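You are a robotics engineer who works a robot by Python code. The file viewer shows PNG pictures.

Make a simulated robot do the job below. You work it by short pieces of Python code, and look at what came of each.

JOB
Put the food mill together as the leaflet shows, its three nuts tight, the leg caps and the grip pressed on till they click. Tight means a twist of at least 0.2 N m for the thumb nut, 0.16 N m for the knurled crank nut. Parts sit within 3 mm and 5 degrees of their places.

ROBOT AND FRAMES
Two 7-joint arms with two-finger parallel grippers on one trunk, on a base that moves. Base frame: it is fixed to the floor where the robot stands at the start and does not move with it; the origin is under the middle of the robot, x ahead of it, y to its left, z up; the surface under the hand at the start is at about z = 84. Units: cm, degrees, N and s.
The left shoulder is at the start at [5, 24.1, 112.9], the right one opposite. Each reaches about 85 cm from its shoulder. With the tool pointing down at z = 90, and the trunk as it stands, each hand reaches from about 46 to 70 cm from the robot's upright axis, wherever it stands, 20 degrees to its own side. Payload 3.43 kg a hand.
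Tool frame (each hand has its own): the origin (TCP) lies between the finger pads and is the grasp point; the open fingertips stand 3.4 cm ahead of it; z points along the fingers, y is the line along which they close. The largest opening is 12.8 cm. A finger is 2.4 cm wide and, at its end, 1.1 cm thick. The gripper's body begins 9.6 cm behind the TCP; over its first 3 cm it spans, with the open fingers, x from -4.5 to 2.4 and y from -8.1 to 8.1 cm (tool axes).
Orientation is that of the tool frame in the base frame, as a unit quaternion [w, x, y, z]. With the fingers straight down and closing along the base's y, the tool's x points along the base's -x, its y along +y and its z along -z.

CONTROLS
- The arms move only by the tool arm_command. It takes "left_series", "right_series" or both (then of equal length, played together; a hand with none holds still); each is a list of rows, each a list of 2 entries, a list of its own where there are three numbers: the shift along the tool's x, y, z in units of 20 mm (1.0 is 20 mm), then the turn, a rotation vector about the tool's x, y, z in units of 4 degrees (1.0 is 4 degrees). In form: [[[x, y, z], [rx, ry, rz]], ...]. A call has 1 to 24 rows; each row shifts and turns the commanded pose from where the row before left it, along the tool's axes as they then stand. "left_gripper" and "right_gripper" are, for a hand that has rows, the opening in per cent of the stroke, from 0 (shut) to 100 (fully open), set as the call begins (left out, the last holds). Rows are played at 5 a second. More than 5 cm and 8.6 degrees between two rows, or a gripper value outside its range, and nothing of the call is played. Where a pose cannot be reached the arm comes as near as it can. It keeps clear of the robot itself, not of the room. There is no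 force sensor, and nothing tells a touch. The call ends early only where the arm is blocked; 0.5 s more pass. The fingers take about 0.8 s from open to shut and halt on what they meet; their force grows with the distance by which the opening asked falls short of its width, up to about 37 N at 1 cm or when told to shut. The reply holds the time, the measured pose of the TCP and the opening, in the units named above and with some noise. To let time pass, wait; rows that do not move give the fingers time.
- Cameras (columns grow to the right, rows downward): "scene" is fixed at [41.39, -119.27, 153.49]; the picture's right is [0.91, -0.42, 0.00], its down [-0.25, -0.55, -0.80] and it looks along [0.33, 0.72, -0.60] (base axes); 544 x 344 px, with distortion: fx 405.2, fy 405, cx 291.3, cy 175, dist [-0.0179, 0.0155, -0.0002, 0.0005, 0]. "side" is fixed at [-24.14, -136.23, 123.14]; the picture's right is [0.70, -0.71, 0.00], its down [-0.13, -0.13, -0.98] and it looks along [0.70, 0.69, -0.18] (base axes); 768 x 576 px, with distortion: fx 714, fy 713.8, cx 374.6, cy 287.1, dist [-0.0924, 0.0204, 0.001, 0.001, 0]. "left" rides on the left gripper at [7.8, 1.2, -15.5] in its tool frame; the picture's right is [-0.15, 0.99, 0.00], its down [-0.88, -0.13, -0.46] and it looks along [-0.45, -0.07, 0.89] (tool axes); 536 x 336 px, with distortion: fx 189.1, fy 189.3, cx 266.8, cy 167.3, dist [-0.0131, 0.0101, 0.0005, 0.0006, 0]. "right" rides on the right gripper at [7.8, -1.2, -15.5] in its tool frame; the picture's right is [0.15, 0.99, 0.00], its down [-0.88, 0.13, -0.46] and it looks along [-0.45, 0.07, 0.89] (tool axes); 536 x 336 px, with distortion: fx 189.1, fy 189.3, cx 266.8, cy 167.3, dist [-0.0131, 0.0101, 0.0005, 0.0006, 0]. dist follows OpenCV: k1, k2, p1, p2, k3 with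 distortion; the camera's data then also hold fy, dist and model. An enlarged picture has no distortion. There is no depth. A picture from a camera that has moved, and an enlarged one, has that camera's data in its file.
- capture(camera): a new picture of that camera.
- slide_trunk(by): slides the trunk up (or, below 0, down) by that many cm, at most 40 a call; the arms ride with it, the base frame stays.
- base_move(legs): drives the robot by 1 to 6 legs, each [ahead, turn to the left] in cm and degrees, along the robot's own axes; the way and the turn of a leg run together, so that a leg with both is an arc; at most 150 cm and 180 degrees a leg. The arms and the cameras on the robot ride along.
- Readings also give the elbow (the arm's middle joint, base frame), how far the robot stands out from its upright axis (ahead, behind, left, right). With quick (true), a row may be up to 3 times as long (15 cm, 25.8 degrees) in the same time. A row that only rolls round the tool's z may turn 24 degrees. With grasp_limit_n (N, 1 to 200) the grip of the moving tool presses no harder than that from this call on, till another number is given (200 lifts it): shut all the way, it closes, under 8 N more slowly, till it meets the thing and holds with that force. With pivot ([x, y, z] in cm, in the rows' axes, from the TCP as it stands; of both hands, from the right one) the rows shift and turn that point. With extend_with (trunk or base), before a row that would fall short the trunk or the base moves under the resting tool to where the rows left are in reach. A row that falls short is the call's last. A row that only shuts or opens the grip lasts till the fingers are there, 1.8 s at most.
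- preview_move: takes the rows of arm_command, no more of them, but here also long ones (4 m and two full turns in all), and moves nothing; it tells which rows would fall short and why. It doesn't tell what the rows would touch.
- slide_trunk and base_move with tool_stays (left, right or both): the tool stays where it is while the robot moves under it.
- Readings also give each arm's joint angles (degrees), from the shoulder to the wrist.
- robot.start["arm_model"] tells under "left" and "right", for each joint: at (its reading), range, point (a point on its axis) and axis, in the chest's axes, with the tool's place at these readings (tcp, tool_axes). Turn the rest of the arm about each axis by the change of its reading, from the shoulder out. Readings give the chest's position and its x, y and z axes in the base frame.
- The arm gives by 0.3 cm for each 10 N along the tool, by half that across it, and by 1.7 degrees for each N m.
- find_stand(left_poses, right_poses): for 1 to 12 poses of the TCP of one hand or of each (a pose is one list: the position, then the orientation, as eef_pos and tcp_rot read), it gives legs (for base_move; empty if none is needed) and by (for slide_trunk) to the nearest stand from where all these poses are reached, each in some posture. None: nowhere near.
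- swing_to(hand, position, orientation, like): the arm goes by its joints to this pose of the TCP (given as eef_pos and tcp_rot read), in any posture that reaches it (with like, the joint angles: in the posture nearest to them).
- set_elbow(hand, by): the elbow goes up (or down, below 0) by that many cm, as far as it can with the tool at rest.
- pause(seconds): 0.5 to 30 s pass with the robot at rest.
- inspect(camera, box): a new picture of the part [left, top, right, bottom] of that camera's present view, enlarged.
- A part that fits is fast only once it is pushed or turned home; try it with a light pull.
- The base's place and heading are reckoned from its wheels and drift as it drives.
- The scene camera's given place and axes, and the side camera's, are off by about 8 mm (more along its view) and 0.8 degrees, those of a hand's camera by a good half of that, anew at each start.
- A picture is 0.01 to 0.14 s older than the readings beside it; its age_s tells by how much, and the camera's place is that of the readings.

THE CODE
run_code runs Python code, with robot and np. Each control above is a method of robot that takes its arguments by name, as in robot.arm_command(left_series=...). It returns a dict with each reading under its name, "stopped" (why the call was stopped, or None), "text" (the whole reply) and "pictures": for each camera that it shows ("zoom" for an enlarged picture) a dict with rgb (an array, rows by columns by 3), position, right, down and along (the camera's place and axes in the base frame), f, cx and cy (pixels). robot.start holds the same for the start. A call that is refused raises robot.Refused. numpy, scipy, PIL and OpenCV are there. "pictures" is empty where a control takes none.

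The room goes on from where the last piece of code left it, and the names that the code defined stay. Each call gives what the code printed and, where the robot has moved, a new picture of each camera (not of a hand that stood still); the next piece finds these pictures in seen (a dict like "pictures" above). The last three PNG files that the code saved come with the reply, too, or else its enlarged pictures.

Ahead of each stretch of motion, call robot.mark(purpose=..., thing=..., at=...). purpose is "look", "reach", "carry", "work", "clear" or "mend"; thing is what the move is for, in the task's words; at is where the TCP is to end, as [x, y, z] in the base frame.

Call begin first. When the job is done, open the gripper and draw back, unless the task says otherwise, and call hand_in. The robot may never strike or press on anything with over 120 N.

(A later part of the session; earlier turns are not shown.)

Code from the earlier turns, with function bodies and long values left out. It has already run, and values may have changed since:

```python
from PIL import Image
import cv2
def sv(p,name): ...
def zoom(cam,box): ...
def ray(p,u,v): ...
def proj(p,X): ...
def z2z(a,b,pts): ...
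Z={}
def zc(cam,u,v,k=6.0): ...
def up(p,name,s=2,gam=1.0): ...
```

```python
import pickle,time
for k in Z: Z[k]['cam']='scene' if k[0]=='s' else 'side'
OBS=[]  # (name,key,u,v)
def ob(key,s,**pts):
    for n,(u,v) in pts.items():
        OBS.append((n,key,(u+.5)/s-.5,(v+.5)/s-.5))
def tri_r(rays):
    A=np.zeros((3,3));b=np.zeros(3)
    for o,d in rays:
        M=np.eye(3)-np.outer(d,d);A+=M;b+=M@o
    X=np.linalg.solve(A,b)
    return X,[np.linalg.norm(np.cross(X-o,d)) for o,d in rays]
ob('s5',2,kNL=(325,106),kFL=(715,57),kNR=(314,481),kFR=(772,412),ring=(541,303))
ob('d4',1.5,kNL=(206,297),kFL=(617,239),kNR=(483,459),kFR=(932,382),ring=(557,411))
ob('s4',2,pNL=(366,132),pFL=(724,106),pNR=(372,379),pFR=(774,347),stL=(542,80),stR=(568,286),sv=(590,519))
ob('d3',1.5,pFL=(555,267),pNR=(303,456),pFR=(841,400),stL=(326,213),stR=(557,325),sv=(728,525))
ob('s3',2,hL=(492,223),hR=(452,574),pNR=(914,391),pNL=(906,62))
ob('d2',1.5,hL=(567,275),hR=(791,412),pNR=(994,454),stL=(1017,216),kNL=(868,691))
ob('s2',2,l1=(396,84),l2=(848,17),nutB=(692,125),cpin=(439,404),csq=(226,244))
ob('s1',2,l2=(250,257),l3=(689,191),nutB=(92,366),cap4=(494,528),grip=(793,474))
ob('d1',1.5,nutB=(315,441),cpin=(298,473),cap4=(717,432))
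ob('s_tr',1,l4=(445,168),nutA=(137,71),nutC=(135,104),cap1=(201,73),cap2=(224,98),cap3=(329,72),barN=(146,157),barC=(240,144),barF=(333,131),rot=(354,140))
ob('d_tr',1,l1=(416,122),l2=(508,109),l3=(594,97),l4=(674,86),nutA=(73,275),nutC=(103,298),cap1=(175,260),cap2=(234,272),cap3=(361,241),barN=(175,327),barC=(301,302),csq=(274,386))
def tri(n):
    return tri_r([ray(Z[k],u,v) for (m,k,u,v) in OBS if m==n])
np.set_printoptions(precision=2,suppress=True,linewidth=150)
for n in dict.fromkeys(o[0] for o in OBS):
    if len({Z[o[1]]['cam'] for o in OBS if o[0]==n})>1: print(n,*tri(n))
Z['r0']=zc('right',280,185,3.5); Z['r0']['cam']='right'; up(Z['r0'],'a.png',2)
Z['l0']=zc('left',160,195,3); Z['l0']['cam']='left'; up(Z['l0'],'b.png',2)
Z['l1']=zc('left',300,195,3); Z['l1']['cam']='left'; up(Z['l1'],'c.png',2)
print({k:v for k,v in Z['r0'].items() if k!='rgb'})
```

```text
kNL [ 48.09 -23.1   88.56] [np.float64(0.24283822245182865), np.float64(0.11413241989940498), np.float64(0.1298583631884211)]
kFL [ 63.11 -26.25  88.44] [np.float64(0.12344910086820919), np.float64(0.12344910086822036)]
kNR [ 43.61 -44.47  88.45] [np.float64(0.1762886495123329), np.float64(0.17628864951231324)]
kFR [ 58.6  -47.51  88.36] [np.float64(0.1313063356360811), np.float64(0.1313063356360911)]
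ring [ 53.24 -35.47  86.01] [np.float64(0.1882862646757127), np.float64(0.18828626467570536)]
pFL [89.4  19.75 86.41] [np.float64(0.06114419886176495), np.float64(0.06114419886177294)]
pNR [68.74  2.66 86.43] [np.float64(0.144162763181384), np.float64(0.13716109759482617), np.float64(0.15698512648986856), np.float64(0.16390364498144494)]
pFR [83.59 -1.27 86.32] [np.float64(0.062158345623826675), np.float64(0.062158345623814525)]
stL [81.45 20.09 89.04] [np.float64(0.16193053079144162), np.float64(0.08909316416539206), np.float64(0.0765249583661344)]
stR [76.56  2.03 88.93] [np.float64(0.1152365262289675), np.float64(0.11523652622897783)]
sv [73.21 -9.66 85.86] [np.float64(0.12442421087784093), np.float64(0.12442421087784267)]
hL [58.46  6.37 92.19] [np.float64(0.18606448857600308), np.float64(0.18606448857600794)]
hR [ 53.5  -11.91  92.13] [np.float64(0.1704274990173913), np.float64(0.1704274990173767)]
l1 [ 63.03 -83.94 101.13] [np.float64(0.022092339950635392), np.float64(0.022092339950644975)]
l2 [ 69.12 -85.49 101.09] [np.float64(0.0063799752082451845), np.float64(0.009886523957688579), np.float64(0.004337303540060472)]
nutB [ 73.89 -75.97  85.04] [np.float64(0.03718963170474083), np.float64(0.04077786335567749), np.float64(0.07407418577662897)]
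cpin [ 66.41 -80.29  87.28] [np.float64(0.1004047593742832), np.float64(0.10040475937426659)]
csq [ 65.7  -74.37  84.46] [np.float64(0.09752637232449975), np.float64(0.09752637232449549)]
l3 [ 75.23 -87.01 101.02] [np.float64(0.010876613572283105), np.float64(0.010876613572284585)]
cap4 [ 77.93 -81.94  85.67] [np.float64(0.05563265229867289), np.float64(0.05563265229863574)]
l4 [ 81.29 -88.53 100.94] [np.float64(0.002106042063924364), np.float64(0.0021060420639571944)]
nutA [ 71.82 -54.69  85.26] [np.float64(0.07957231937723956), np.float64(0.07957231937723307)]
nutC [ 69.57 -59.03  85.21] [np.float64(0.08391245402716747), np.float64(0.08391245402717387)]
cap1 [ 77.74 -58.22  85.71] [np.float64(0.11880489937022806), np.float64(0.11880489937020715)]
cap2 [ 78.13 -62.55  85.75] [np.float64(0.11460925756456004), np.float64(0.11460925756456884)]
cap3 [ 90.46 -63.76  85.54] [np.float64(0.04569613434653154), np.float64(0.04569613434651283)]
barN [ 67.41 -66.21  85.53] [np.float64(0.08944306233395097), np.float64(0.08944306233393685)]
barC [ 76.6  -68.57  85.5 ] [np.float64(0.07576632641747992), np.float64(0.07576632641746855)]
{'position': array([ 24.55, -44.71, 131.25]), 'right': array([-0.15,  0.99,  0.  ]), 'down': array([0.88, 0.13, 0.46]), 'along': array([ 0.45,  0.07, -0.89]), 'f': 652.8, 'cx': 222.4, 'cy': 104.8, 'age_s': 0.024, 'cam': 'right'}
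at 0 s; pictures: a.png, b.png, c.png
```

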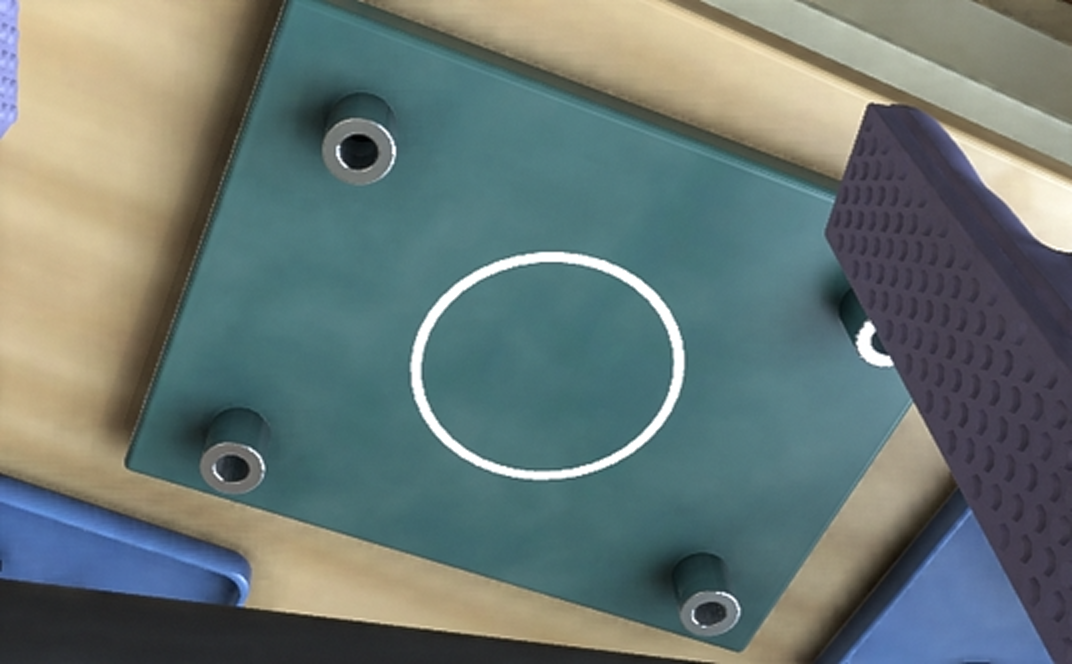

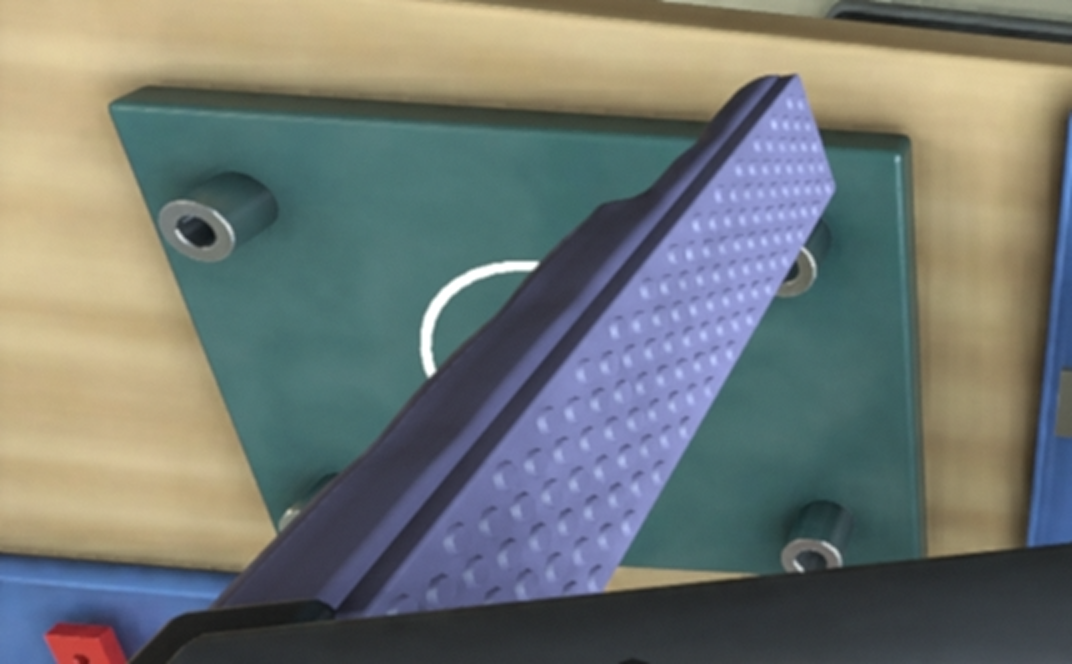

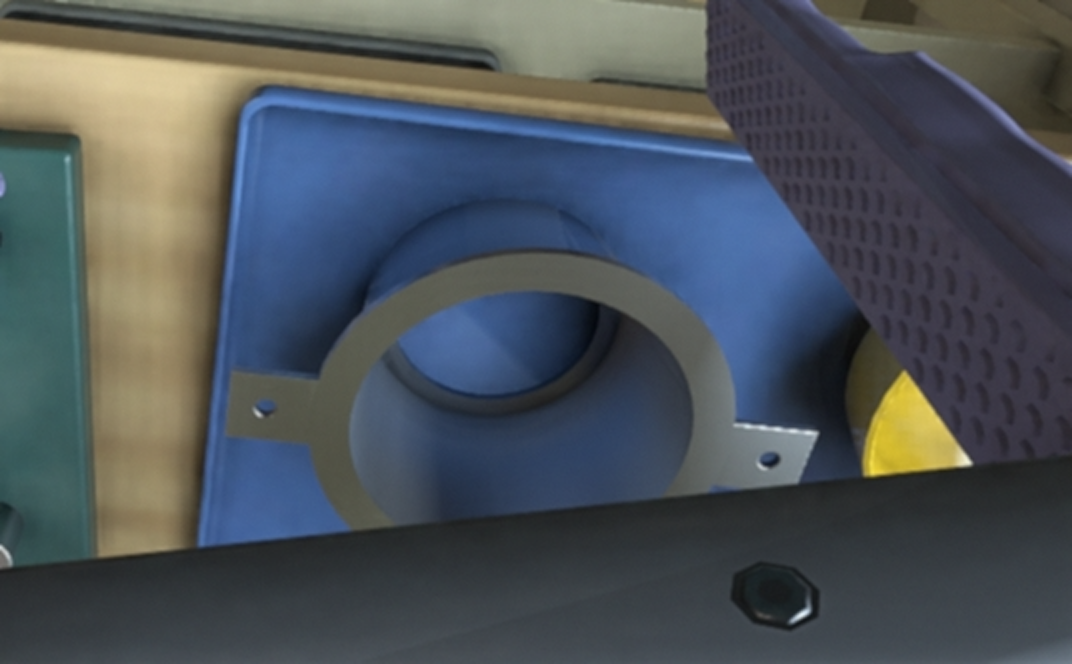

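```python
np.set_printoptions(precision=4,suppress=True,linewidth=170)
for i in range(4):
    r=robot.capture(camera='right'); p=r['pictures']['right']
    print(p['position'],p['right'],p['down'],p['along'],p['age_s'])
print(r.keys(), r['text'])
p=robot.start['pictures']['right'];print(p['position'],p['right'],p['down'],p['along'])
print(robot.start['right_eef_pos'],robot.start['right_tcp_rot'],robot.start['right_joint angles'])
print([m for m in dir(robot) if m[0]!='_'])
Z['dR']=zc('side',195,195);Z['dR']['cam']='side'; up(Z['dR'],'a.png',1.5,.6)
Z['dL']=zc('side',110,215);Z['dL']['cam']='side'; up(Z['dL'],'b.png',1.5,.6)
Z['sR']=zc('scene',80,125,3.5);Z['sR']['cam']='scene'; up(Z['sR'],'c.png',2,.7)
```

```text
[ 24.55 -44.71 131.25] [-0.146   0.9893  0.0003] [0.8803 0.1298 0.4562] [ 0.4513  0.067  -0.8899] 0.024
[ 24.55 -44.71 131.25] [-0.146   0.9893  0.0003] [0.8803 0.1298 0.4562] [ 0.4513  0.067  -0.8899] 0.024
[ 24.55 -44.71 131.25] [-0.146   0.9893  0.0003] [0.8803 0.1298 0.4562] [ 0.4513  0.067  -0.8899] 0.024
[ 24.55 -44.71 131.25] [-0.146   0.9893  0.0003] [0.8803 0.1298 0.4562] [ 0.4513  0.067  -0.8899] 0.024
dict_keys(['stopped', 'text', 'taken', 'pictures']) taken
[ 24.55 -44.71 131.25] [-0.146   0.9893  0.0003] [0.8803 0.1298 0.4562] [ 0.4513  0.067  -0.8899]
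[32.47, -43.62, 115.59] [0.0, 0.001, 1.0, 0.0] [8.6, 123.2, 13.9, 98.8, 127.4, -104.9, 15.5]
['Refused', 'start']
at 0 s; pictures: a.png, b.png, c.png
```

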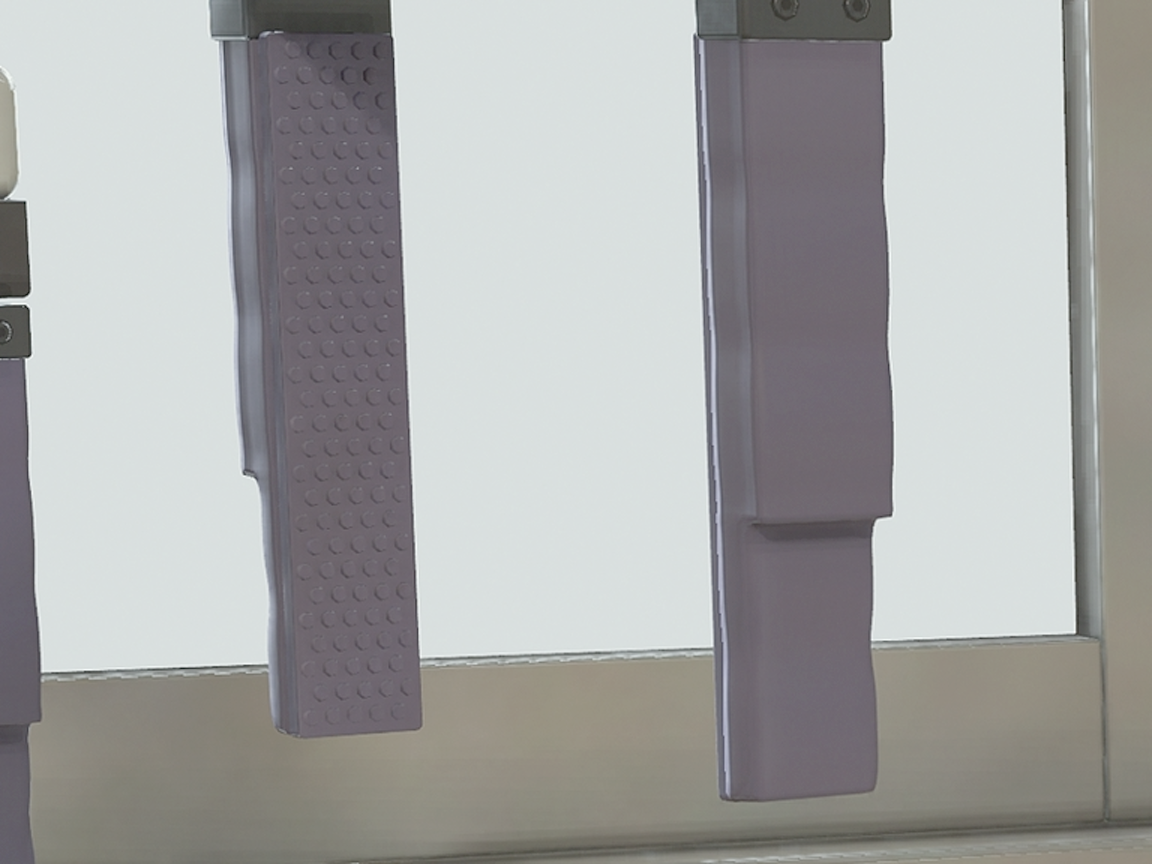

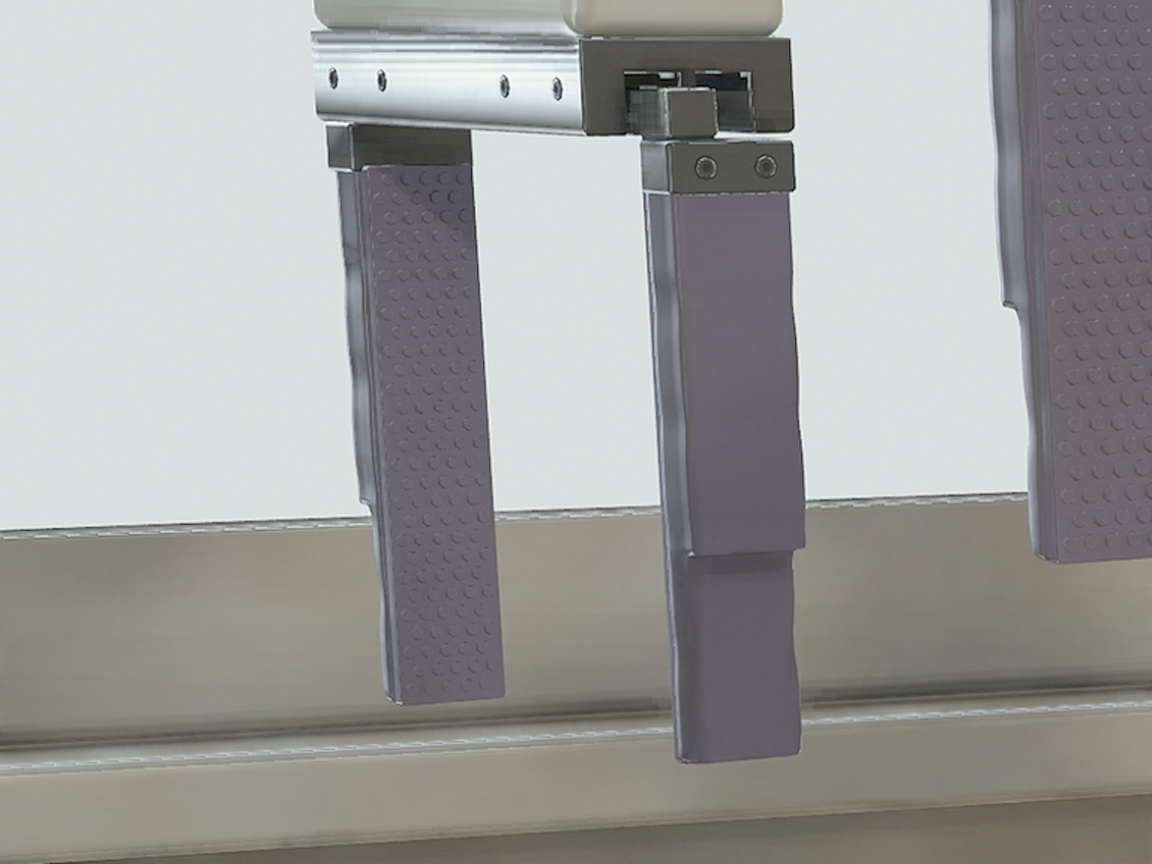

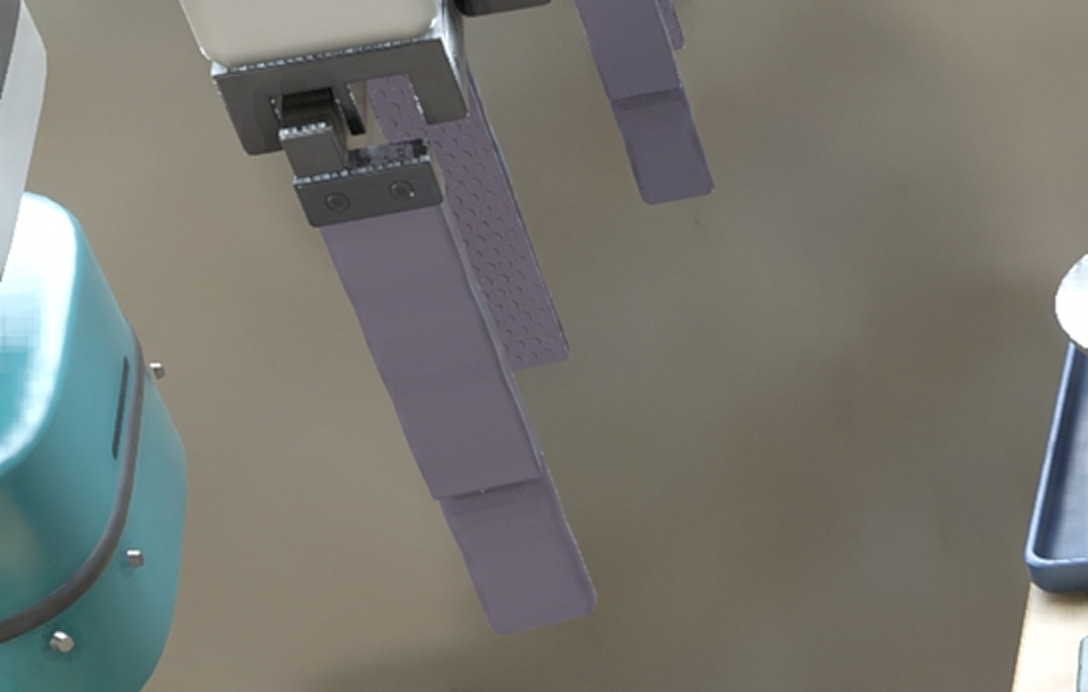

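```python
for k in ['scene','side','left','right']:
    Z[k+'0']=dict(robot.start['pictures'][k]); Z[k+'0']['cam']=k
Z['rfa']=zc('right',205,150);Z['rfb']=zc('right',330,165);Z['lfa']=zc('left',205,165);Z['lfb']=zc('left',335,150)
for k in ['rfa','rfb']: Z[k]['cam']='right'
for k in ['lfa','lfb']: Z[k]['cam']='left'
def mos(keys,name,s=1,gam=1,cols=2):
    ims=[Z[k]['rgb'] if isinstance(k,str) else k for k in keys]
    while len(ims)%cols: ims.append(np.zeros_like(ims[0]))
    im=np.vstack([np.hstack(ims[i:i+cols]) for i in range(0,len(ims),cols)])
    up({'rgb':im},name,s,gam)
mos(['rfa','rfb','lfa','lfb'],'a.png',1,.7)
up(Z['right0'],'b.png',2,.6)
up(Z['scene0'],'c.png',2,.7)
```

```text
at 0 s; pictures: a.png, b.png, c.png
```

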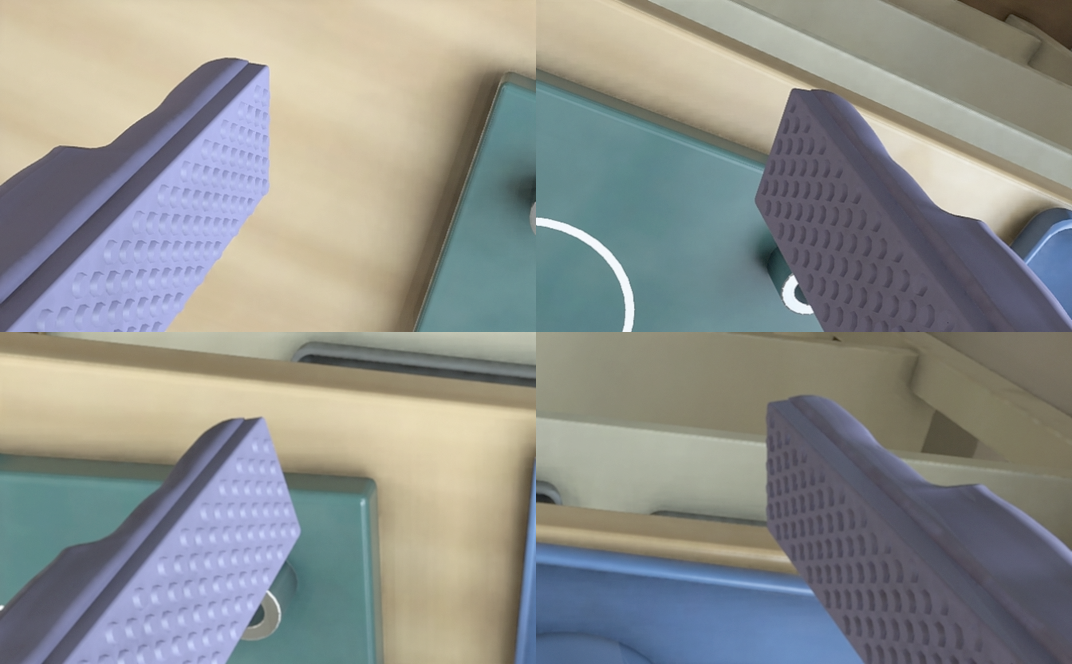

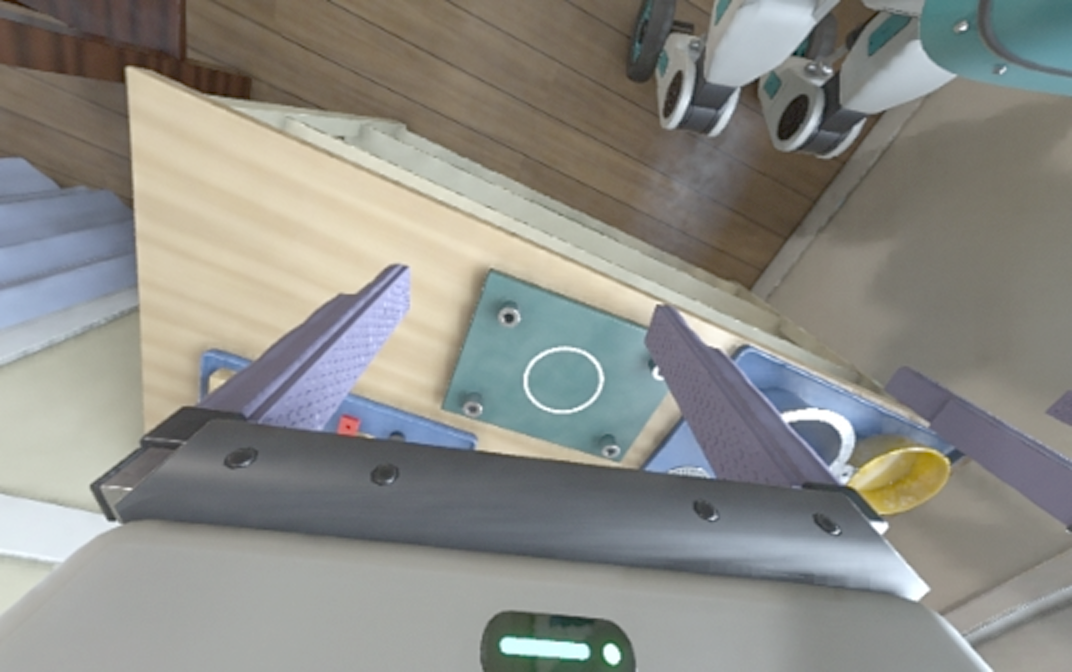

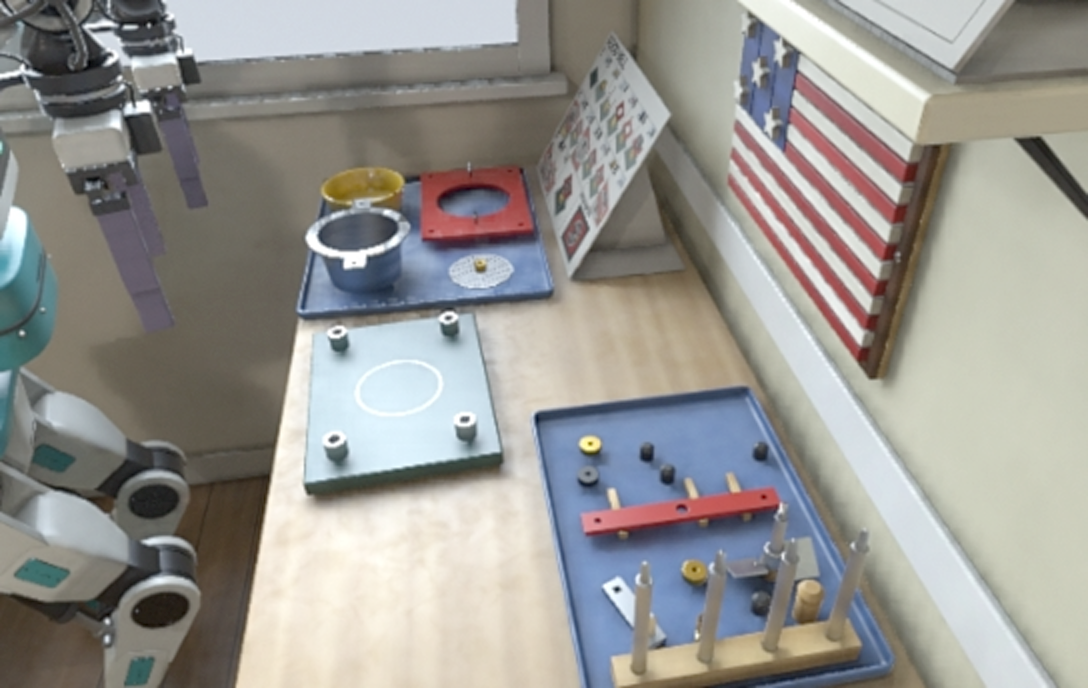

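```python
from scipy.spatial.transform import Rotation as Rot
from scipy.optimize import least_squares
np.set_printoptions(precision=2,suppress=True,linewidth=170)
def q2R(q): return Rot.from_quat([q[1],q[2],q[3],q[0]]).as_matrix()
def R2q(R):
    x,y,z,w=Rot.from_matrix(R).as_quat(); return [float(w),float(x),float(y),float(z)]
def rv(v): return Rot.from_rotvec(v).as_matrix()
def Rz(a): return rv([0,0,np.radians(a)])
def camR(p): return np.array([p['right'],p['down'],p['along']]).T
for h in ['left','right']:
    p=Z[h+'0']; R=q2R(robot.start[h+'_tcp_rot']); t=np.array(robot.start[h+'_eef_pos'])
    with np.printoptions(precision=4): print(h,R.T@(p['position']-t),'\n',(R.T@camR(p)).T)
ob('r0',2,kNR=(359,151),kFR=(233,467),kFL=(709,613))
ob('l0',2,kNR=(196,230),kFL=(811,558))
ob('l1',2,hR=(264,408),hL=(768,460))
OBS[:]=[o for o in OBS if o[0]!='ring']
# fingertip pad corners: (key,hand,sx,sy,u,v)
FOB=[]
def fob(key,s,hand,sx,sy,u,v): FOB.append((key,hand,sx,sy,(u+.5)/s-.5,(v+.5)/s-.5))
fob('rfa',1,'right',1,-1,269,66);fob('rfa',1,'right',-1,-1,268,192);fob('rfb',1,'right',1,1,256,89);fob('rfb',1,'right',-1,1,219,201)
fob('lfa',1,'left',1,-1,262,85);fob('lfa',1,'left',-1,-1,300,199);fob('lfb',1,'left',1,1,231,70);fob('lfb',1,'left',-1,1,231,193)
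fob('dR',1.5,'right',1,1,301,737);fob('dR',1.5,'right',-1,1,422,729);fob('dL',1.5,'left',1,1,401,704);fob('dL',1.5,'left',-1,1,505,697);fob('sR',2,'right',-1,1,569,359)
for (k,h,sx,sy,u,v) in FOB:
    X=np.array(robot.start[h+'_eef_pos'])+q2R(robot.start[h+'_tcp_rot'])@[1.2*sx,6.41*sy,3.4]
    print(k,proj(Z[k],X)[0]-[u,v])
def onz(p,u,v,z):
    o,d=ray(p,u,v); return o+d*(z-o[2])/d[2]
T14=Rz(-14)
S,D,RR=Z['scene0'],Z['side0'],Z['right0']
print('table front',[onz(S,*uv,83.8)@T14 for uv in [(119,343),(147,165)]],[onz(D,*uv,83.8)@T14 for uv in [(362,538),(718,427),(117,311)]])
print('knee R',tri_r([ray(S,101,298),ray(RR,345,64)]))
print('knee L',tri_r([ray(S,94,245),ray(RR,408,76)]))
print('shelf corner',tri_r([ray(S,465,48),ray(D,768,0)]))
for v in [(258,82),(560,25)]:
    o,d=ray(D,*v); print([ (o+d*t)@T14 for t in (120,140,160,180,200)])
print(onz(S,465,48,135)@T14,onz(S,465,48,138)@T14,onz(S,465,48,132)@T14)
```

```text
left [  7.798    0.9956 -15.47  ] 
 [[-0.1484  0.9889  0.    ]
 [-0.8808 -0.1322 -0.4547]
 [-0.4497 -0.0674  0.8907]]
right [  7.9178  -1.1058 -15.66  ] 
 [[ 0.148   0.989  -0.0003]
 [-0.88    0.1316 -0.4562]
 [-0.4512  0.0679  0.8899]]
rfa [10.26  4.38]
rfa [10.68  2.72]
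rfb [-11.82  -7.18]
rfb [-10.86  -4.73]
lfa [22.76 -4.18]
lfa [21.09 -2.52]
lfb [-2.43 -2.06]
lfb [-2.21  0.85]
dR [38.14  2.53]
dR [39.24  1.43]
dL [42.08  5.54]
dL [41.16  4.04]
sR [17.7  -7.34]
table front [array([ 45.19, -59.96,  83.8 ]), array([44.95, -2.65, 83.8 ])] [array([ 43.98, -79.03,  83.8 ]), array([104.78, -80.44,  83.8 ]), array([45.89, 50.79, 83.8 ])]
knee R (array([16.02, -8.24, 28.77]), [np.float64(0.28642098804970373), np.float64(0.28642098804970095)])
knee L (array([15.15, 27.02, 23.62]), [np.float64(1.279794583583919), np.float64(1.2797945835839217)])
shelf corner (array([  58.87, -108.39,  143.33]), [np.float64(4.8824119165706), np.float64(4.882411916570613)])
[array([ 54.92, -27.59, 135.16]), array([ 62.49,  -9.18, 137.16]), array([ 70.05,   9.22, 139.16]), array([ 77.62,  27.63, 141.16]), array([ 85.18,  46.03, 143.17])]
[array([ 93.9 , -55.18, 143.65]), array([107.96, -41.38, 147.06]), array([122.02, -27.57, 150.48]), array([136.08, -13.76, 153.9 ]), array([150.14,   0.04, 157.32])]
[100.65 -59.04 135.  ] [ 95.51 -66.61 138.  ] [105.78 -51.47 132.  ]
at 0 s; pictures: none, as the robot has not moved
```

```python
from scipy.sparse import lil_matrix
# nominal hand camera in tool frame
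def nomcam(h):
    s=1 if h=='right' else -1
    r=np.array([0.1482*s,0.98895,0]); a=np.array([-0.4505,0.0676*s,0.8902]); a/=np.linalg.norm(a); r-=a*(r@a); r/=np.linalg.norm(r)
    return np.array([7.8,-1.17*s,-15.5]),np.array([r,np.cross(a,r),a]).T
POSE={}   # pose id -> dict(hand,t,R,w,stand)
def addpose(pid,h,r,stand,t=None,R=None):
    POSE[pid]=dict(hand=h,t=np.array(r[h+'_eef_pos'],float) if t is None else np.array(t),R=q2R(r[h+'_tcp_rot']) if R is None else R,w=r[h+'_gripper_width'],stand=stand)
addpose('R0','right',robot.start,0,t=[32.40,-43.63,115.67]);addpose('L0','left',robot.start,0,t=[36.58,-7.04,109.44])
for k in ['r0','rfa','rfb','right0']: Z[k]['pid']='R0'
for k in ['l0','l1','lfa','lfb','left0']: Z[k]['pid']='L0'
FOB[:]=[(k,'R0' if h=='right' else 'L0',sx,sy,u,v) if h in('left','right') else (k,h,sx,sy,u,v) for (k,h,sx,sy,u,v) in FOB]
CAL=dict(scene=np.zeros(6),side=np.zeros(6),left=np.zeros(6),right=np.zeros(6),fing=np.array([1.2,0.2,3.4]),st0=np.zeros(3))
WSTAND=0
def toolpose(pid,C=None):
    C=C or CAL; P=POSE[pid]; d=C.get('p_'+pid,np.zeros(6)); t=P['t']+d[:3]; R=rv(d[3:])@P['R']
    if P['stand']!=WSTAND:
        s=C['st%d'%P['stand']]; Q=rv([0,0,s[2]]); t=Q@t+[s[0],s[1],0]; R=Q@R
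    return t,R
def cam(p,C=None):
    if isinstance(p,str): p=Z[p]
    C=C or CAL; c=p['cam']; d=C[c]
    if c in('scene','side'):
        t=np.array(p['position'],float); R=camR(p)
    else:
        tt,RT=toolpose(p['pid'],C); t0,R0=nomcam(c); t=tt+RT@t0; R=RT@R0
    t=t+R@d[:3]; R=R@rv(d[3:])
    q={k:p[k] for k in ('f','cx','cy','fy','dist') if k in p}
    q.update(position=t,right=R[:,0],down=R[:,1],along=R[:,2]); return q
def tri(n): return tri_r([ray(cam(k),u,v) for (m,k,u,v) in OBS if m==n])
PT={}
LEVEL=[['kNL','kFL','kNR','kFR'],['l1','l2','l3','l4'],['pNL','pFL','pNR','pFR'],['hL','hR'],['cap1','cap2','cap3','cap4'],['nutA','nutB']]
def bundle(verbose=True):
    names=[n for n in dict.fromkeys(o[0] for o in OBS) if len({Z[o[1]].get('pid',Z[o[1]]['cam']) for o in OBS if o[0]==n})>1]
    obs=[o for o in OBS if o[0] in names]
    pids=list(dict.fromkeys([Z[o[1]]['pid'] for o in obs if 'pid' in Z[o[1]]]+[o[1] for o in FOB]))
    keys=['scene','side','left','right','fing']+['st%d'%s for s in sorted({POSE[p]['stand'] for p in pids}) if s!=WSTAND]+['p_'+p for p in pids]
    for k in keys:
        if k not in CAL: CAL[k]=np.zeros(3 if k[:2]=='st' else 6)
    x0=np.concatenate([CAL[k] for k in keys]+[PT[n] if n in PT else tri(n)[0] for n in names])
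    def un(x):
        C=dict(CAL);i=0
        for k in keys: C[k]=x[i:i+len(CAL[k])]; i+=len(CAL[k])
        return C,dict(zip(names,x[i:].reshape(-1,3)))
    d2=np.radians
    def res(x,parts=False):
        C,P=un(x); cc={}; out=[]
        def gc(k):
            if k not in cc: cc[k]=cam(k,C)
            return cc[k]
        for n,k,u,v in obs: out.append((proj(gc(k),P[n])[0]-[u,v])/0.7)
        for k,pid,sx,sy,u,v in FOB:
            t,R=toolpose(pid,C); f=C['fing']
            out.append((proj(gc(k),t+R@[f[0]*sx,(POSE[pid]['w']/2+f[1])*sy,f[2]])[0]-[u,v])/1.2)
        if parts: return out
        for k in keys:
            if k in('scene','side'): out.append(C[k]/np.r_[.6,.6,1.,d2([.6]*3)])
            elif k in('left','right'): out.append(C[k]/np.r_[.3,.3,.5,d2([.35]*3)])
            elif k=='fing': out.append((C[k]-[1.2,.2,3.4])/[.1,.2,.05])
            elif k[:2]=='st': out.append(C[k]/[3,3,.05])
            else: out.append(C[k]/np.r_[.05,.05,.05,d2([.1]*3)])
        for L in LEVEL:
            zz=np.array([P[n][2] for n in L if n in P])
            if len(zz)>1: out.append((zz-zz.mean())/0.02)
        return np.concatenate(out)
    s=least_squares(res,x0,loss='soft_l1',f_scale=2,x_scale='jac',max_nfev=30)
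    C,P=un(s.x); CAL.update({k:np.array(C[k]) for k in keys}); PT.update(P)
    e=res(s.x,True)
    if verbose:
        print('rms',np.sqrt(np.mean(np.square(e))))
        for o,ee in zip(obs+FOB,e):
            if np.linalg.norm(ee)>3: print('  big',o[:2],ee)
        for k in keys[:4]: print(k,CAL[k][:3],np.degrees(CAL[k][3:]))
        print('fing',CAL['fing'],[(k,CAL[k][:2],np.degrees(CAL[k][2])) for k in keys if k[:2]=='st'])
t0=time.time();bundle();print(time.time()-t0)
for n in PT: print(n,PT[n],PT[n]@T14)
```

```text
rms 0.4050853321217324
scene [ 0.39 -0.27 -0.09] [-0.17  0.22  0.63]
side [-0.43 -0.13  0.38] [ 0.06  0.61 -0.33]
left [ 0.04 -0.05  0.24] [ 0.04 -0.05 -0.07]
right [ 0.01 -0.16 -0.01] [-0.32  0.16 -0.49]
fing [1.18 0.15 3.4 ] []
8.569811344146729
kNL [ 49.05 -23.62  88.73] [ 53.31 -11.06  88.73]
kFL [ 63.89 -27.02  88.73] [ 68.53 -10.76  88.73]
kNR [ 44.33 -44.87  88.73] [ 53.87 -32.81  88.73]
kFR [ 59.19 -48.16  88.73] [ 69.08 -32.41  88.73]
pFL [90.4  18.32 86.67] [83.29 39.64 86.67]
pNR [69.78  1.71 86.66] [67.29 18.54 86.66]
pFR [84.38 -2.6  86.66] [82.51 17.89 86.66]
stL [82.59 18.9  89.22] [75.56 38.31 89.22]
stR [77.53  0.96 89.18] [74.99 19.69 89.18]
sv [ 74.04 -10.71  86.19] [74.43  7.52 86.19]
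hL [59.68  5.81 92.3 ] [56.5  20.07 92.3 ]
hR [ 54.54 -12.45  92.3 ] [55.93  1.11 92.3 ]
l1 [ 63.25 -84.47 101.57] [ 81.81 -66.66 101.57]
l2 [ 69.24 -86.11 101.58] [ 88.02 -66.8  101.58]
nutB [ 73.91 -76.83  85.72] [ 90.3  -56.66  85.72]
cpin [ 66.53 -80.99  87.88] [ 84.15 -62.48  87.88]
csq [ 65.88 -75.11  85.05] [ 82.09 -56.94  85.05]
l3 [ 75.22 -87.73 101.58] [ 94.21 -66.92 101.58]
cap4 [ 77.83 -82.83  86.38] [ 95.56 -61.54  86.38]
l4 [ 81.1  -89.36 101.57] [100.31 -67.09 101.57]
nutA [ 72.21 -55.56  85.73] [ 83.51 -36.44  85.73]
nutC [ 69.87 -59.9   85.75] [ 82.29 -41.22  85.75]
cap1 [ 77.84 -59.28  86.37] [ 89.87 -38.69  86.37]
cap2 [ 78.25 -63.53  86.38] [ 91.3  -42.72  86.38]
cap3 [ 90.2  -65.09  86.37] [103.27 -41.34  86.37]
barN [ 67.67 -67.01  86.08] [ 81.87 -48.65  86.08]
barC [ 76.67 -69.52  86.15] [ 91.21 -48.91  86.15]
at 0 s; pictures: none, as the robot has not moved
```

```python
AM=robot.start['arm_model']
def fk(h,q):
    m=AM[h]; R=np.eye(3); t=np.zeros(3); pts=[];axs=[]
    for i in range(7):
        p=np.array(m['point'][i]);a=np.array(m['axis'][i]);a=a/np.linalg.norm(a)
        pts.append(R@p+t);axs.append(R@a)
        Ri=rv(a*np.radians(q[i]-m['at'][i])); t=t+R@(p-Ri@p); R=R@Ri
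    return R@np.array(m['tcp'])+t,R@np.array(m['tool_axes']).T,np.array(pts),np.array(axs)
def ik(h,t,R,q0,it=60):
    q=np.array(q0,float); rg=np.array(AM[h]['range']); 
    for i in range(it):
        p,Q,pts,axs=fk(h,q)
        e=np.r_[t-p,20*Rot.from_matrix(R@Q.T).as_rotvec()]
        if np.linalg.norm(e)<0.02: break
        J=np.vstack([np.cross(axs,p-pts).T,20*axs.T])
        n=np.linalg.norm(e)
        if n>8:e=e*8/n
        act=np.ones(7)
        for _ in range(3):
            Ja=J*act; dq=np.degrees(Ja.T@np.linalg.solve(Ja@Ja.T+1.0*np.eye(6),e))
            bad=((q+dq<rg[:,0]+3)&(dq<0))|((q+dq>rg[:,1]-3)&(dq>0))
            if not bad.any():break
            act[bad]=0
        q=np.clip(q+dq,rg[:,0]+3,rg[:,1]-3)
    return q,np.linalg.norm(e),pts[3]
def toolR(yaw,tilt=0,roll=0):
    # yaw: heading (deg) in which the tool's -x points / the fingers lean; tilt: fingers lean out along it
    R0=np.array([[-1,0,0],[0,1,0],[0,0,-1.]])
    return Rz(yaw)@rv([0,-np.radians(tilt),0])@R0@rv([np.radians(roll),0,0])
print(toolR(0,30))
Sc,Dc,Rc,Lc=cam('scene0'),cam('side0'),cam('right0'),cam('left0')
print('table',[onz(Sc,*uv,84)@T14 for uv in [(119,343),(147,165)]],[onz(Dc,*uv,84)@T14 for uv in [(362,538),(718,427),(117,311)]],onz(Rc,63,33,84)@T14)
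print('flag corners',tri_r([ray(Sc,433,189),ray(Dc,585,271)])[0]@T14, tri_r([ray(Sc,463,71),ray(Dc,590,119)])[0]@T14,tri_r([ray(Sc,364,92),ray(Dc,446,246)])[0]@T14)
print('leaflet',[tri_r([ray(Sc,*a),ray(Dc,*b)])[0]@T14 for a,b in [((306,17),(320,202)),((335,58),(398,212)),((285,139),(341,327))]])
Z['rw']=zc('right',400,40,2.5); up(Z['rw'],'a.png',2,.5)
Z['lw']=zc('left',280,40,2.5); up(Z['lw'],'b.png',2,.5)
```

```text
[[-0.87  0.    0.5 ]
 [ 0.    1.    0.  ]
 [-0.5   0.   -0.87]]
table [array([ 45.5 , -59.74,  84.  ]), array([45.84, -2.44, 84.  ])] [array([ 44.58, -79.03,  84.  ]), array([106.3 , -80.37,  84.  ]), array([47.33, 48.71, 84.  ])] [ 44.89 -78.6   84.  ]
flag corners [108.05 -50.91 103.52] [105.08 -53.71 129.71] [109.18  -8.07 103.5 ]
leaflet [array([103.58,  42.35, 110.48]), array([102.83,   1.67, 110.49]), array([88.22,  2.98, 84.35])]
at 0 s; pictures: a.png, b.png
```

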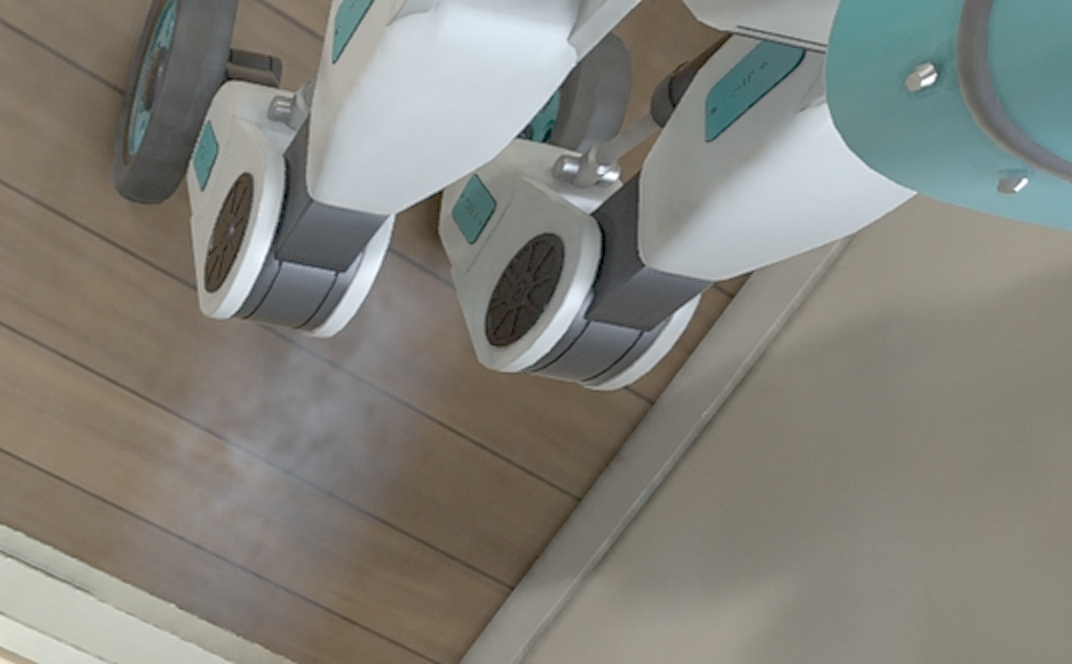

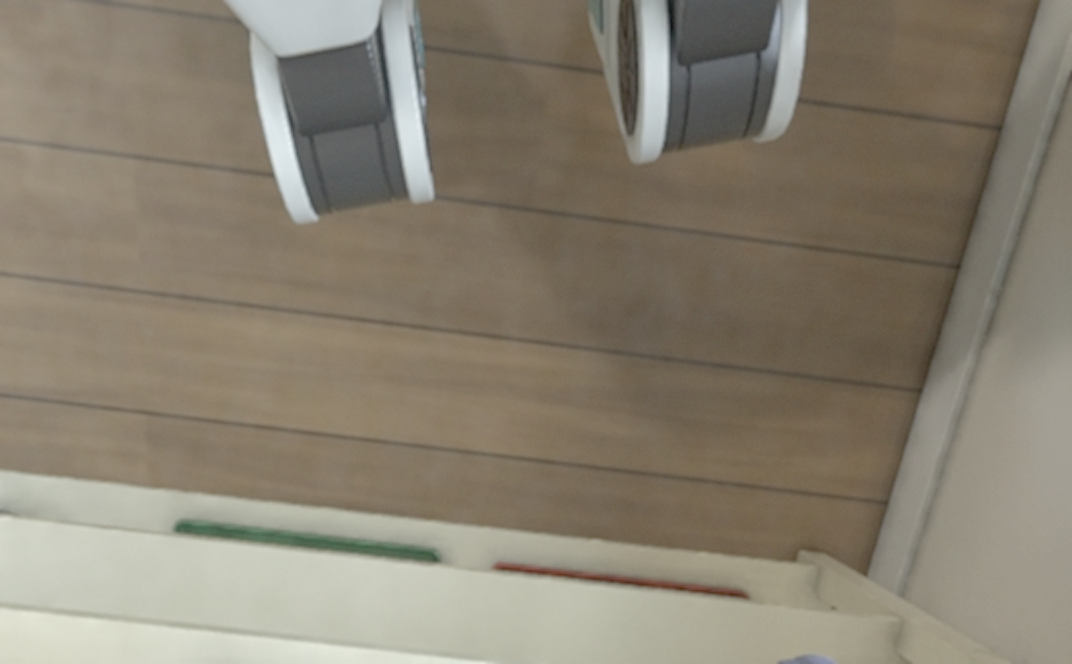

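```python
Z['rw'].update(cam='right',pid='R0');Z['lw'].update(cam='left',pid='L0')
for a,b in [((212,318),(305,222)),((325,337),(423,201)),((500,372),(645,162)),((608,389),(765,142))]:
    print(tri_r([ray(cam('rw'),a[0]/2,a[1]/2),ray(cam('lw'),b[0]/2,b[1]/2)]))
print('wheel',onz(cam('rw'),70,100,10),onz(cam('rw'),77,42,10))
print('shelf low',onz(cam('lw'),400,275,15)@T14,onz(cam('lw'),400,275,0)@T14)
print('belly',tri_r([ray(cam('rw'),461,38),ray(cam('sR'),31,321)]),tri_r([ray(cam('rw'),506,92),ray(cam('sR'),67,279)]))
def reach(h,st,P,yaw,tilt,roll=0,dz=0,n=6,seed=0):
    # all in table frame; st=(u,v,theta)
    Q=Rz(st[2]); t=Q.T@(np.array(P)-[st[0],st[1],112.92+dz]); R=Q.T@toolR(yaw,tilt,roll)
    rng=np.random.default_rng(seed); rg=np.array(AM[h]['range']); out=[]
    for i in range(n):
        q0=np.array([50,60,0,70,0,0,0.])+rng.uniform(-1,1,7)*[50,50,90,30,140,100,120]
        q,e,el=ik(h,t,R,np.clip(q0,rg[:,0]+5,rg[:,1]-5))
        if e<0.1: out.append((q,el))
    return out
for st in [(22,-22,0),(21,-22,15),(20,-24,25),(20,-20,20)]:
    Q=Rz(st[2]); sR=Q@[5,-24.1,0]+[st[0],st[1],112.9]; sL=Q@[5,24.1,0]+[st[0],st[1],112.9]
    print(st,'sR',sR,'sL',sL,'knee u',max((Q@[18,y,0])[0] for y in(-19,19))+st[0])
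    def mt(s,P):
        d=np.array(P)-s; r=np.hypot(*d[:2])
        for tl in range(0,90):
            if np.hypot(r-23.6*np.sin(np.radians(tl)),d[2]+23.6*np.cos(np.radians(tl)))<59.5: return (round(r),tl)
    print('  R',{k:mt(sR,P) for k,P in dict(l4=(100.3,-67,98),l4up=(100.3,-67,102),cap3=(103.3,-41.3,88),nutB=(90.3,-56.7,88),rot=(96,-56,93),grip=(100,-62,89),bar=(91,-49,88),mill=(61,-22,110),mNR=(54,-33,105)).items()})
    print('  L',{k:mt(sL,P) for k,P in dict(plate=(67,29,88),sieve=(74.4,7.5,88),bowl=(57,33,90),hop=(56,10,94),mill=(61,-22,110)).items()})
```

```text
(array([ 18.22, -17.42,  39.61]), [np.float64(0.019889557803715215), np.float64(0.019889557803720287)])
(array([18.34, -8.1 , 41.65]), [np.float64(0.0989750269448653), np.float64(0.09897502694486804)])
(array([18.32,  8.69, 40.26]), [np.float64(0.037525190588401605), np.float64(0.03752519058839844)])
(array([18.49, 16.89, 42.82]), [np.float64(0.17803449355115372), np.float64(0.17803449355115558)])
wheel [  6.59 -19.85  10.  ] [ -3.37 -21.24  10.  ]
shelf low [46.03 40.79 15.  ] [48.3  46.19  0.  ]
belly (array([ 11.55, -12.56,  92.74]), [np.float64(0.028236391460121576), np.float64(0.028236391460116694)]) (array([13.73, -7.68, 92.84]), [np.float64(0.006179360378917832), np.float64(0.006179360378915578)])
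(22, -22, 0) sR [ 27.  -46.1 112.9] sL [ 27.    2.1 112.9] knee u 40.0
  R {'l4': (76, 46), 'l4up': (76, 46), 'cap3': (76, 49), 'nutB': (64, 12), 'rot': (70, 26), 'grip': (75, 42), 'bar': (64, 12), 'mill': (42, 0), 'mNR': (30, 0)}
  L {'plate': (48, 0), 'sieve': (48, 0), 'bowl': (43, 0), 'hop': (30, 0), 'mill': (42, 0)}
(21, -22, 15) sR [ 32.07 -43.98 112.9 ] sL [ 19.59   2.57 112.9 ] knee u 43.30422673015112
  R {'l4': (72, 33), 'l4up': (72, 34), 'cap3': (71, 31), 'nutB': (60, 1), 'rot': (65, 14), 'grip': (70, 28), 'bar': (59, 0), 'mill': (36, 0), 'mNR': (25, 0)}
  L {'plate': (54, 0), 'sieve': (55, 0), 'bowl': (48, 0), 'hop': (37, 0), 'mill': (48, 0)}
(20, -24, 25) sR [ 34.72 -43.73 112.9 ] sL [ 14.35  -0.04 112.9 ] knee u 44.34328713973299
  R {'l4': (70, 27), 'l4up': (70, 28), 'cap3': (69, 23), 'nutB': (57, 0), 'rot': (62, 8), 'grip': (68, 21), 'bar': (57, 0), 'mill': (34, 0), 'mNR': (22, 0)}
  L {'plate': (60, 2), 'sieve': (61, 3), 'bowl': (54, 0), 'hop': (43, 0), 'mill': (52, 0)}
(20, -20, 20) sR [ 32.94 -40.94 112.9 ] sL [ 16.46   4.36 112.9 ] knee u 43.412849897334056
  R {'l4': (72, 34), 'l4up': (72, 35), 'cap3': (70, 28), 'nutB': (59, 0), 'rot': (65, 14), 'grip': (70, 28), 'bar': (59, 0), 'mill': (34, 0), 'mNR': (23, 0)}
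  L {'plate': (56, 0), 'sieve': (58, 0), 'bowl': (50, 0), 'hop': (40, 0), 'mill': (52, 0)}
at 0 s; pictures: none, as the robot has not moved
```

```python
def sweep(legs,st=(0,0,14)):
    u,v,th=st; mx=0
    for a,tn in legs:
        for i in range(50):
            th+=tn/100; u+=a/50*np.cos(np.radians(th)); v+=a/50*np.sin(np.radians(th)); th+=tn/100
            mx=max(mx,max(u+(Rz(th)@[x,y,0])[0] for x,y in [(18.5,17.5),(18.5,-17.5),(8,25),(8,-25)]))
    return np.array([u,v,th]),round(mx,1)
for legs in [[[0,-84],[15,0],[20,88]],[[0,-80],[14,0],[19,84]],[[6,-84],[8,0],[19,88]]]:
    print(legs,sweep(legs))
st=(20,-22,18)
def show(h,name,P,yaw,tilt,dz,n=8):
    o=reach(h,st,P,yaw,tilt,dz=dz,n=n)
    if not o: print(name,dz,'none'); return
    rg=np.array(AM[h]['range']); b=max(o,key=lambda s:np.min(np.minimum(s[0]-rg[:,0],rg[:,1]-s[0])[[0,1,2,4,5,6]]))
    print(name,dz,len(o),b[0].round(),b[1].round())
for dz in (0,7):
    show('right','l4',(100.3,-67,97),-20,35,dz)
    show('right','cap3',(103.3,-41.3,88),0,35,dz)
    show('right','nutB',(90.3,-56.7,88),0,0,dz)
    for yaw in (0,45,90): show('right','NR yaw%d'%yaw,(54,-33,99),yaw,35,dz)
    show('right','nutR',(61,-31,107),0,0,dz)
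    show('right','nutL',(61,-12,107),0,0,dz)
    show('left','plate',(67,29,89),0,0,dz)
    show('left','sieve',(74.4,7.5,89),0,0,dz)
    show('left','mill',(61,-22,115),0,0,dz)
```

```text
[[0, -84], [15, 0], [20, 88]] (array([ 21.39, -22.03,  18.  ]), np.float64(44.4))
[[0, -80], [14, 0], [19, 84]] (array([ 21.54, -19.84,  18.  ]), np.float64(44.5))
[[6, -84], [8, 0], [19, 88]] (array([ 23.02, -17.62,  18.  ]), np.float64(46.0))
l4 0 5 [ 80.  22.  54.  40. -43. -73. -15.] [ 33. -37.  -4.]
cap3 0 5 [ 66.   3.  35.  45. -25. -70. -10.] [ 34. -27. -11.]
nutB 0 3 [  92.   15.  101.   33. -101.  -85.  -30.] [ 34. -34.   1.]
NR yaw0 0 none
NR yaw45 0 none
NR yaw90 0 none
nutR 0 2 [-20. 142.  39. 115. 137. -77.  65.] [ 15. -42.  23.]
nutL 0 2 [ 128.   15. -107.   90.  127.  -86.   86.] [ 29. -30.  18.]
plate 0 4 [ 93.  36. -97.  53.  95. -87.  -1.] [31. 41.  1.]
sieve 0 2 [ 103.    7. -124.   48.  122.  -76.   16.] [35. 26.  6.]
mill 0 4 [ 122.  -15.  -82.   54.  116. -107.   57.] [30. 14. 16.]
l4 7 6 [ 73.  20.  60.  40. -43. -66. -16.] [ 33. -36.  -7.]
cap3 7 5 [ 62.   4.  40.  38. -27. -59. -10.] [ 33. -27. -13.]
nutB 7 4 [  86.   18.  108.   28. -103.  -79.  -27.] [ 34. -35.  -3.]
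NR yaw0 7 none
NR yaw45 7 none
NR yaw90 7 none
nutR 7 2 [-32. 137.  44. 122. 124. -71.  74.] [ 19. -44.  19.]
nutL 7 1 [ 91.  16. -71.  96. -87. 109. -82.] [ 35. -31.   1.]
plate 7 4 [  89.   34. -106.   51.  100.  -77.   -2.] [32. 40. -1.]
sieve 7 5 [ 86.   9. -99.  46.  94. -80.  18.] [36. 27. -2.]
mill 7 5 [ 109.  -12.  -77.   66.  104. -105.   64.] [33. 16. 10.]
at 0 s; pictures: none, as the robot has not moved
```

```python
ZM={}
for h in ('left','right'):
    t,R,pts,axs=fk(h,np.zeros(7)); ZM[h]=dict(t=t,R=R,pts=pts,axs=np.round(axs)); print(h,t,'\n',R,'\n',np.c_[pts,axs])
```

```text
left [  5.01  24.12 -84.6 ] 
 [[-1. -0.  0.]
 [-0.  1. -0.]
 [-0. -0. -1.]] 
 [[  5.    17.68   0.     0.    -1.     0.  ]
 [  5.    24.12   0.     1.     0.     0.  ]
 [  5.    24.11  -9.3   -0.     0.     1.  ]
 [  7.    24.11 -31.     0.    -1.     0.  ]
 [  4.99  24.11 -40.6   -0.     0.     1.  ]
 [  5.    24.12 -61.     0.    -1.     0.  ]
 [  5.    24.12 -66.5   -0.     0.     1.  ]]
right [  5.01 -24.1  -84.61] 
 [[-1. -0.  0.]
 [-0.  1.  0.]
 [-0.  0. -1.]] 
 [[  5.   -17.67   0.     0.    -1.     0.  ]
 [  5.   -24.11   0.    -1.     0.    -0.  ]
 [  5.   -24.11  -9.3    0.    -0.    -1.  ]
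 [  7.   -24.1  -31.    -0.    -1.     0.  ]
 [  5.01 -24.11 -40.6    0.     0.    -1.  ]
 [  5.01 -24.11 -61.01   0.    -1.    -0.  ]
 [  5.   -24.11 -66.51   0.     0.    -1.  ]]
at 0 s; pictures: none, as the robot has not moved
```

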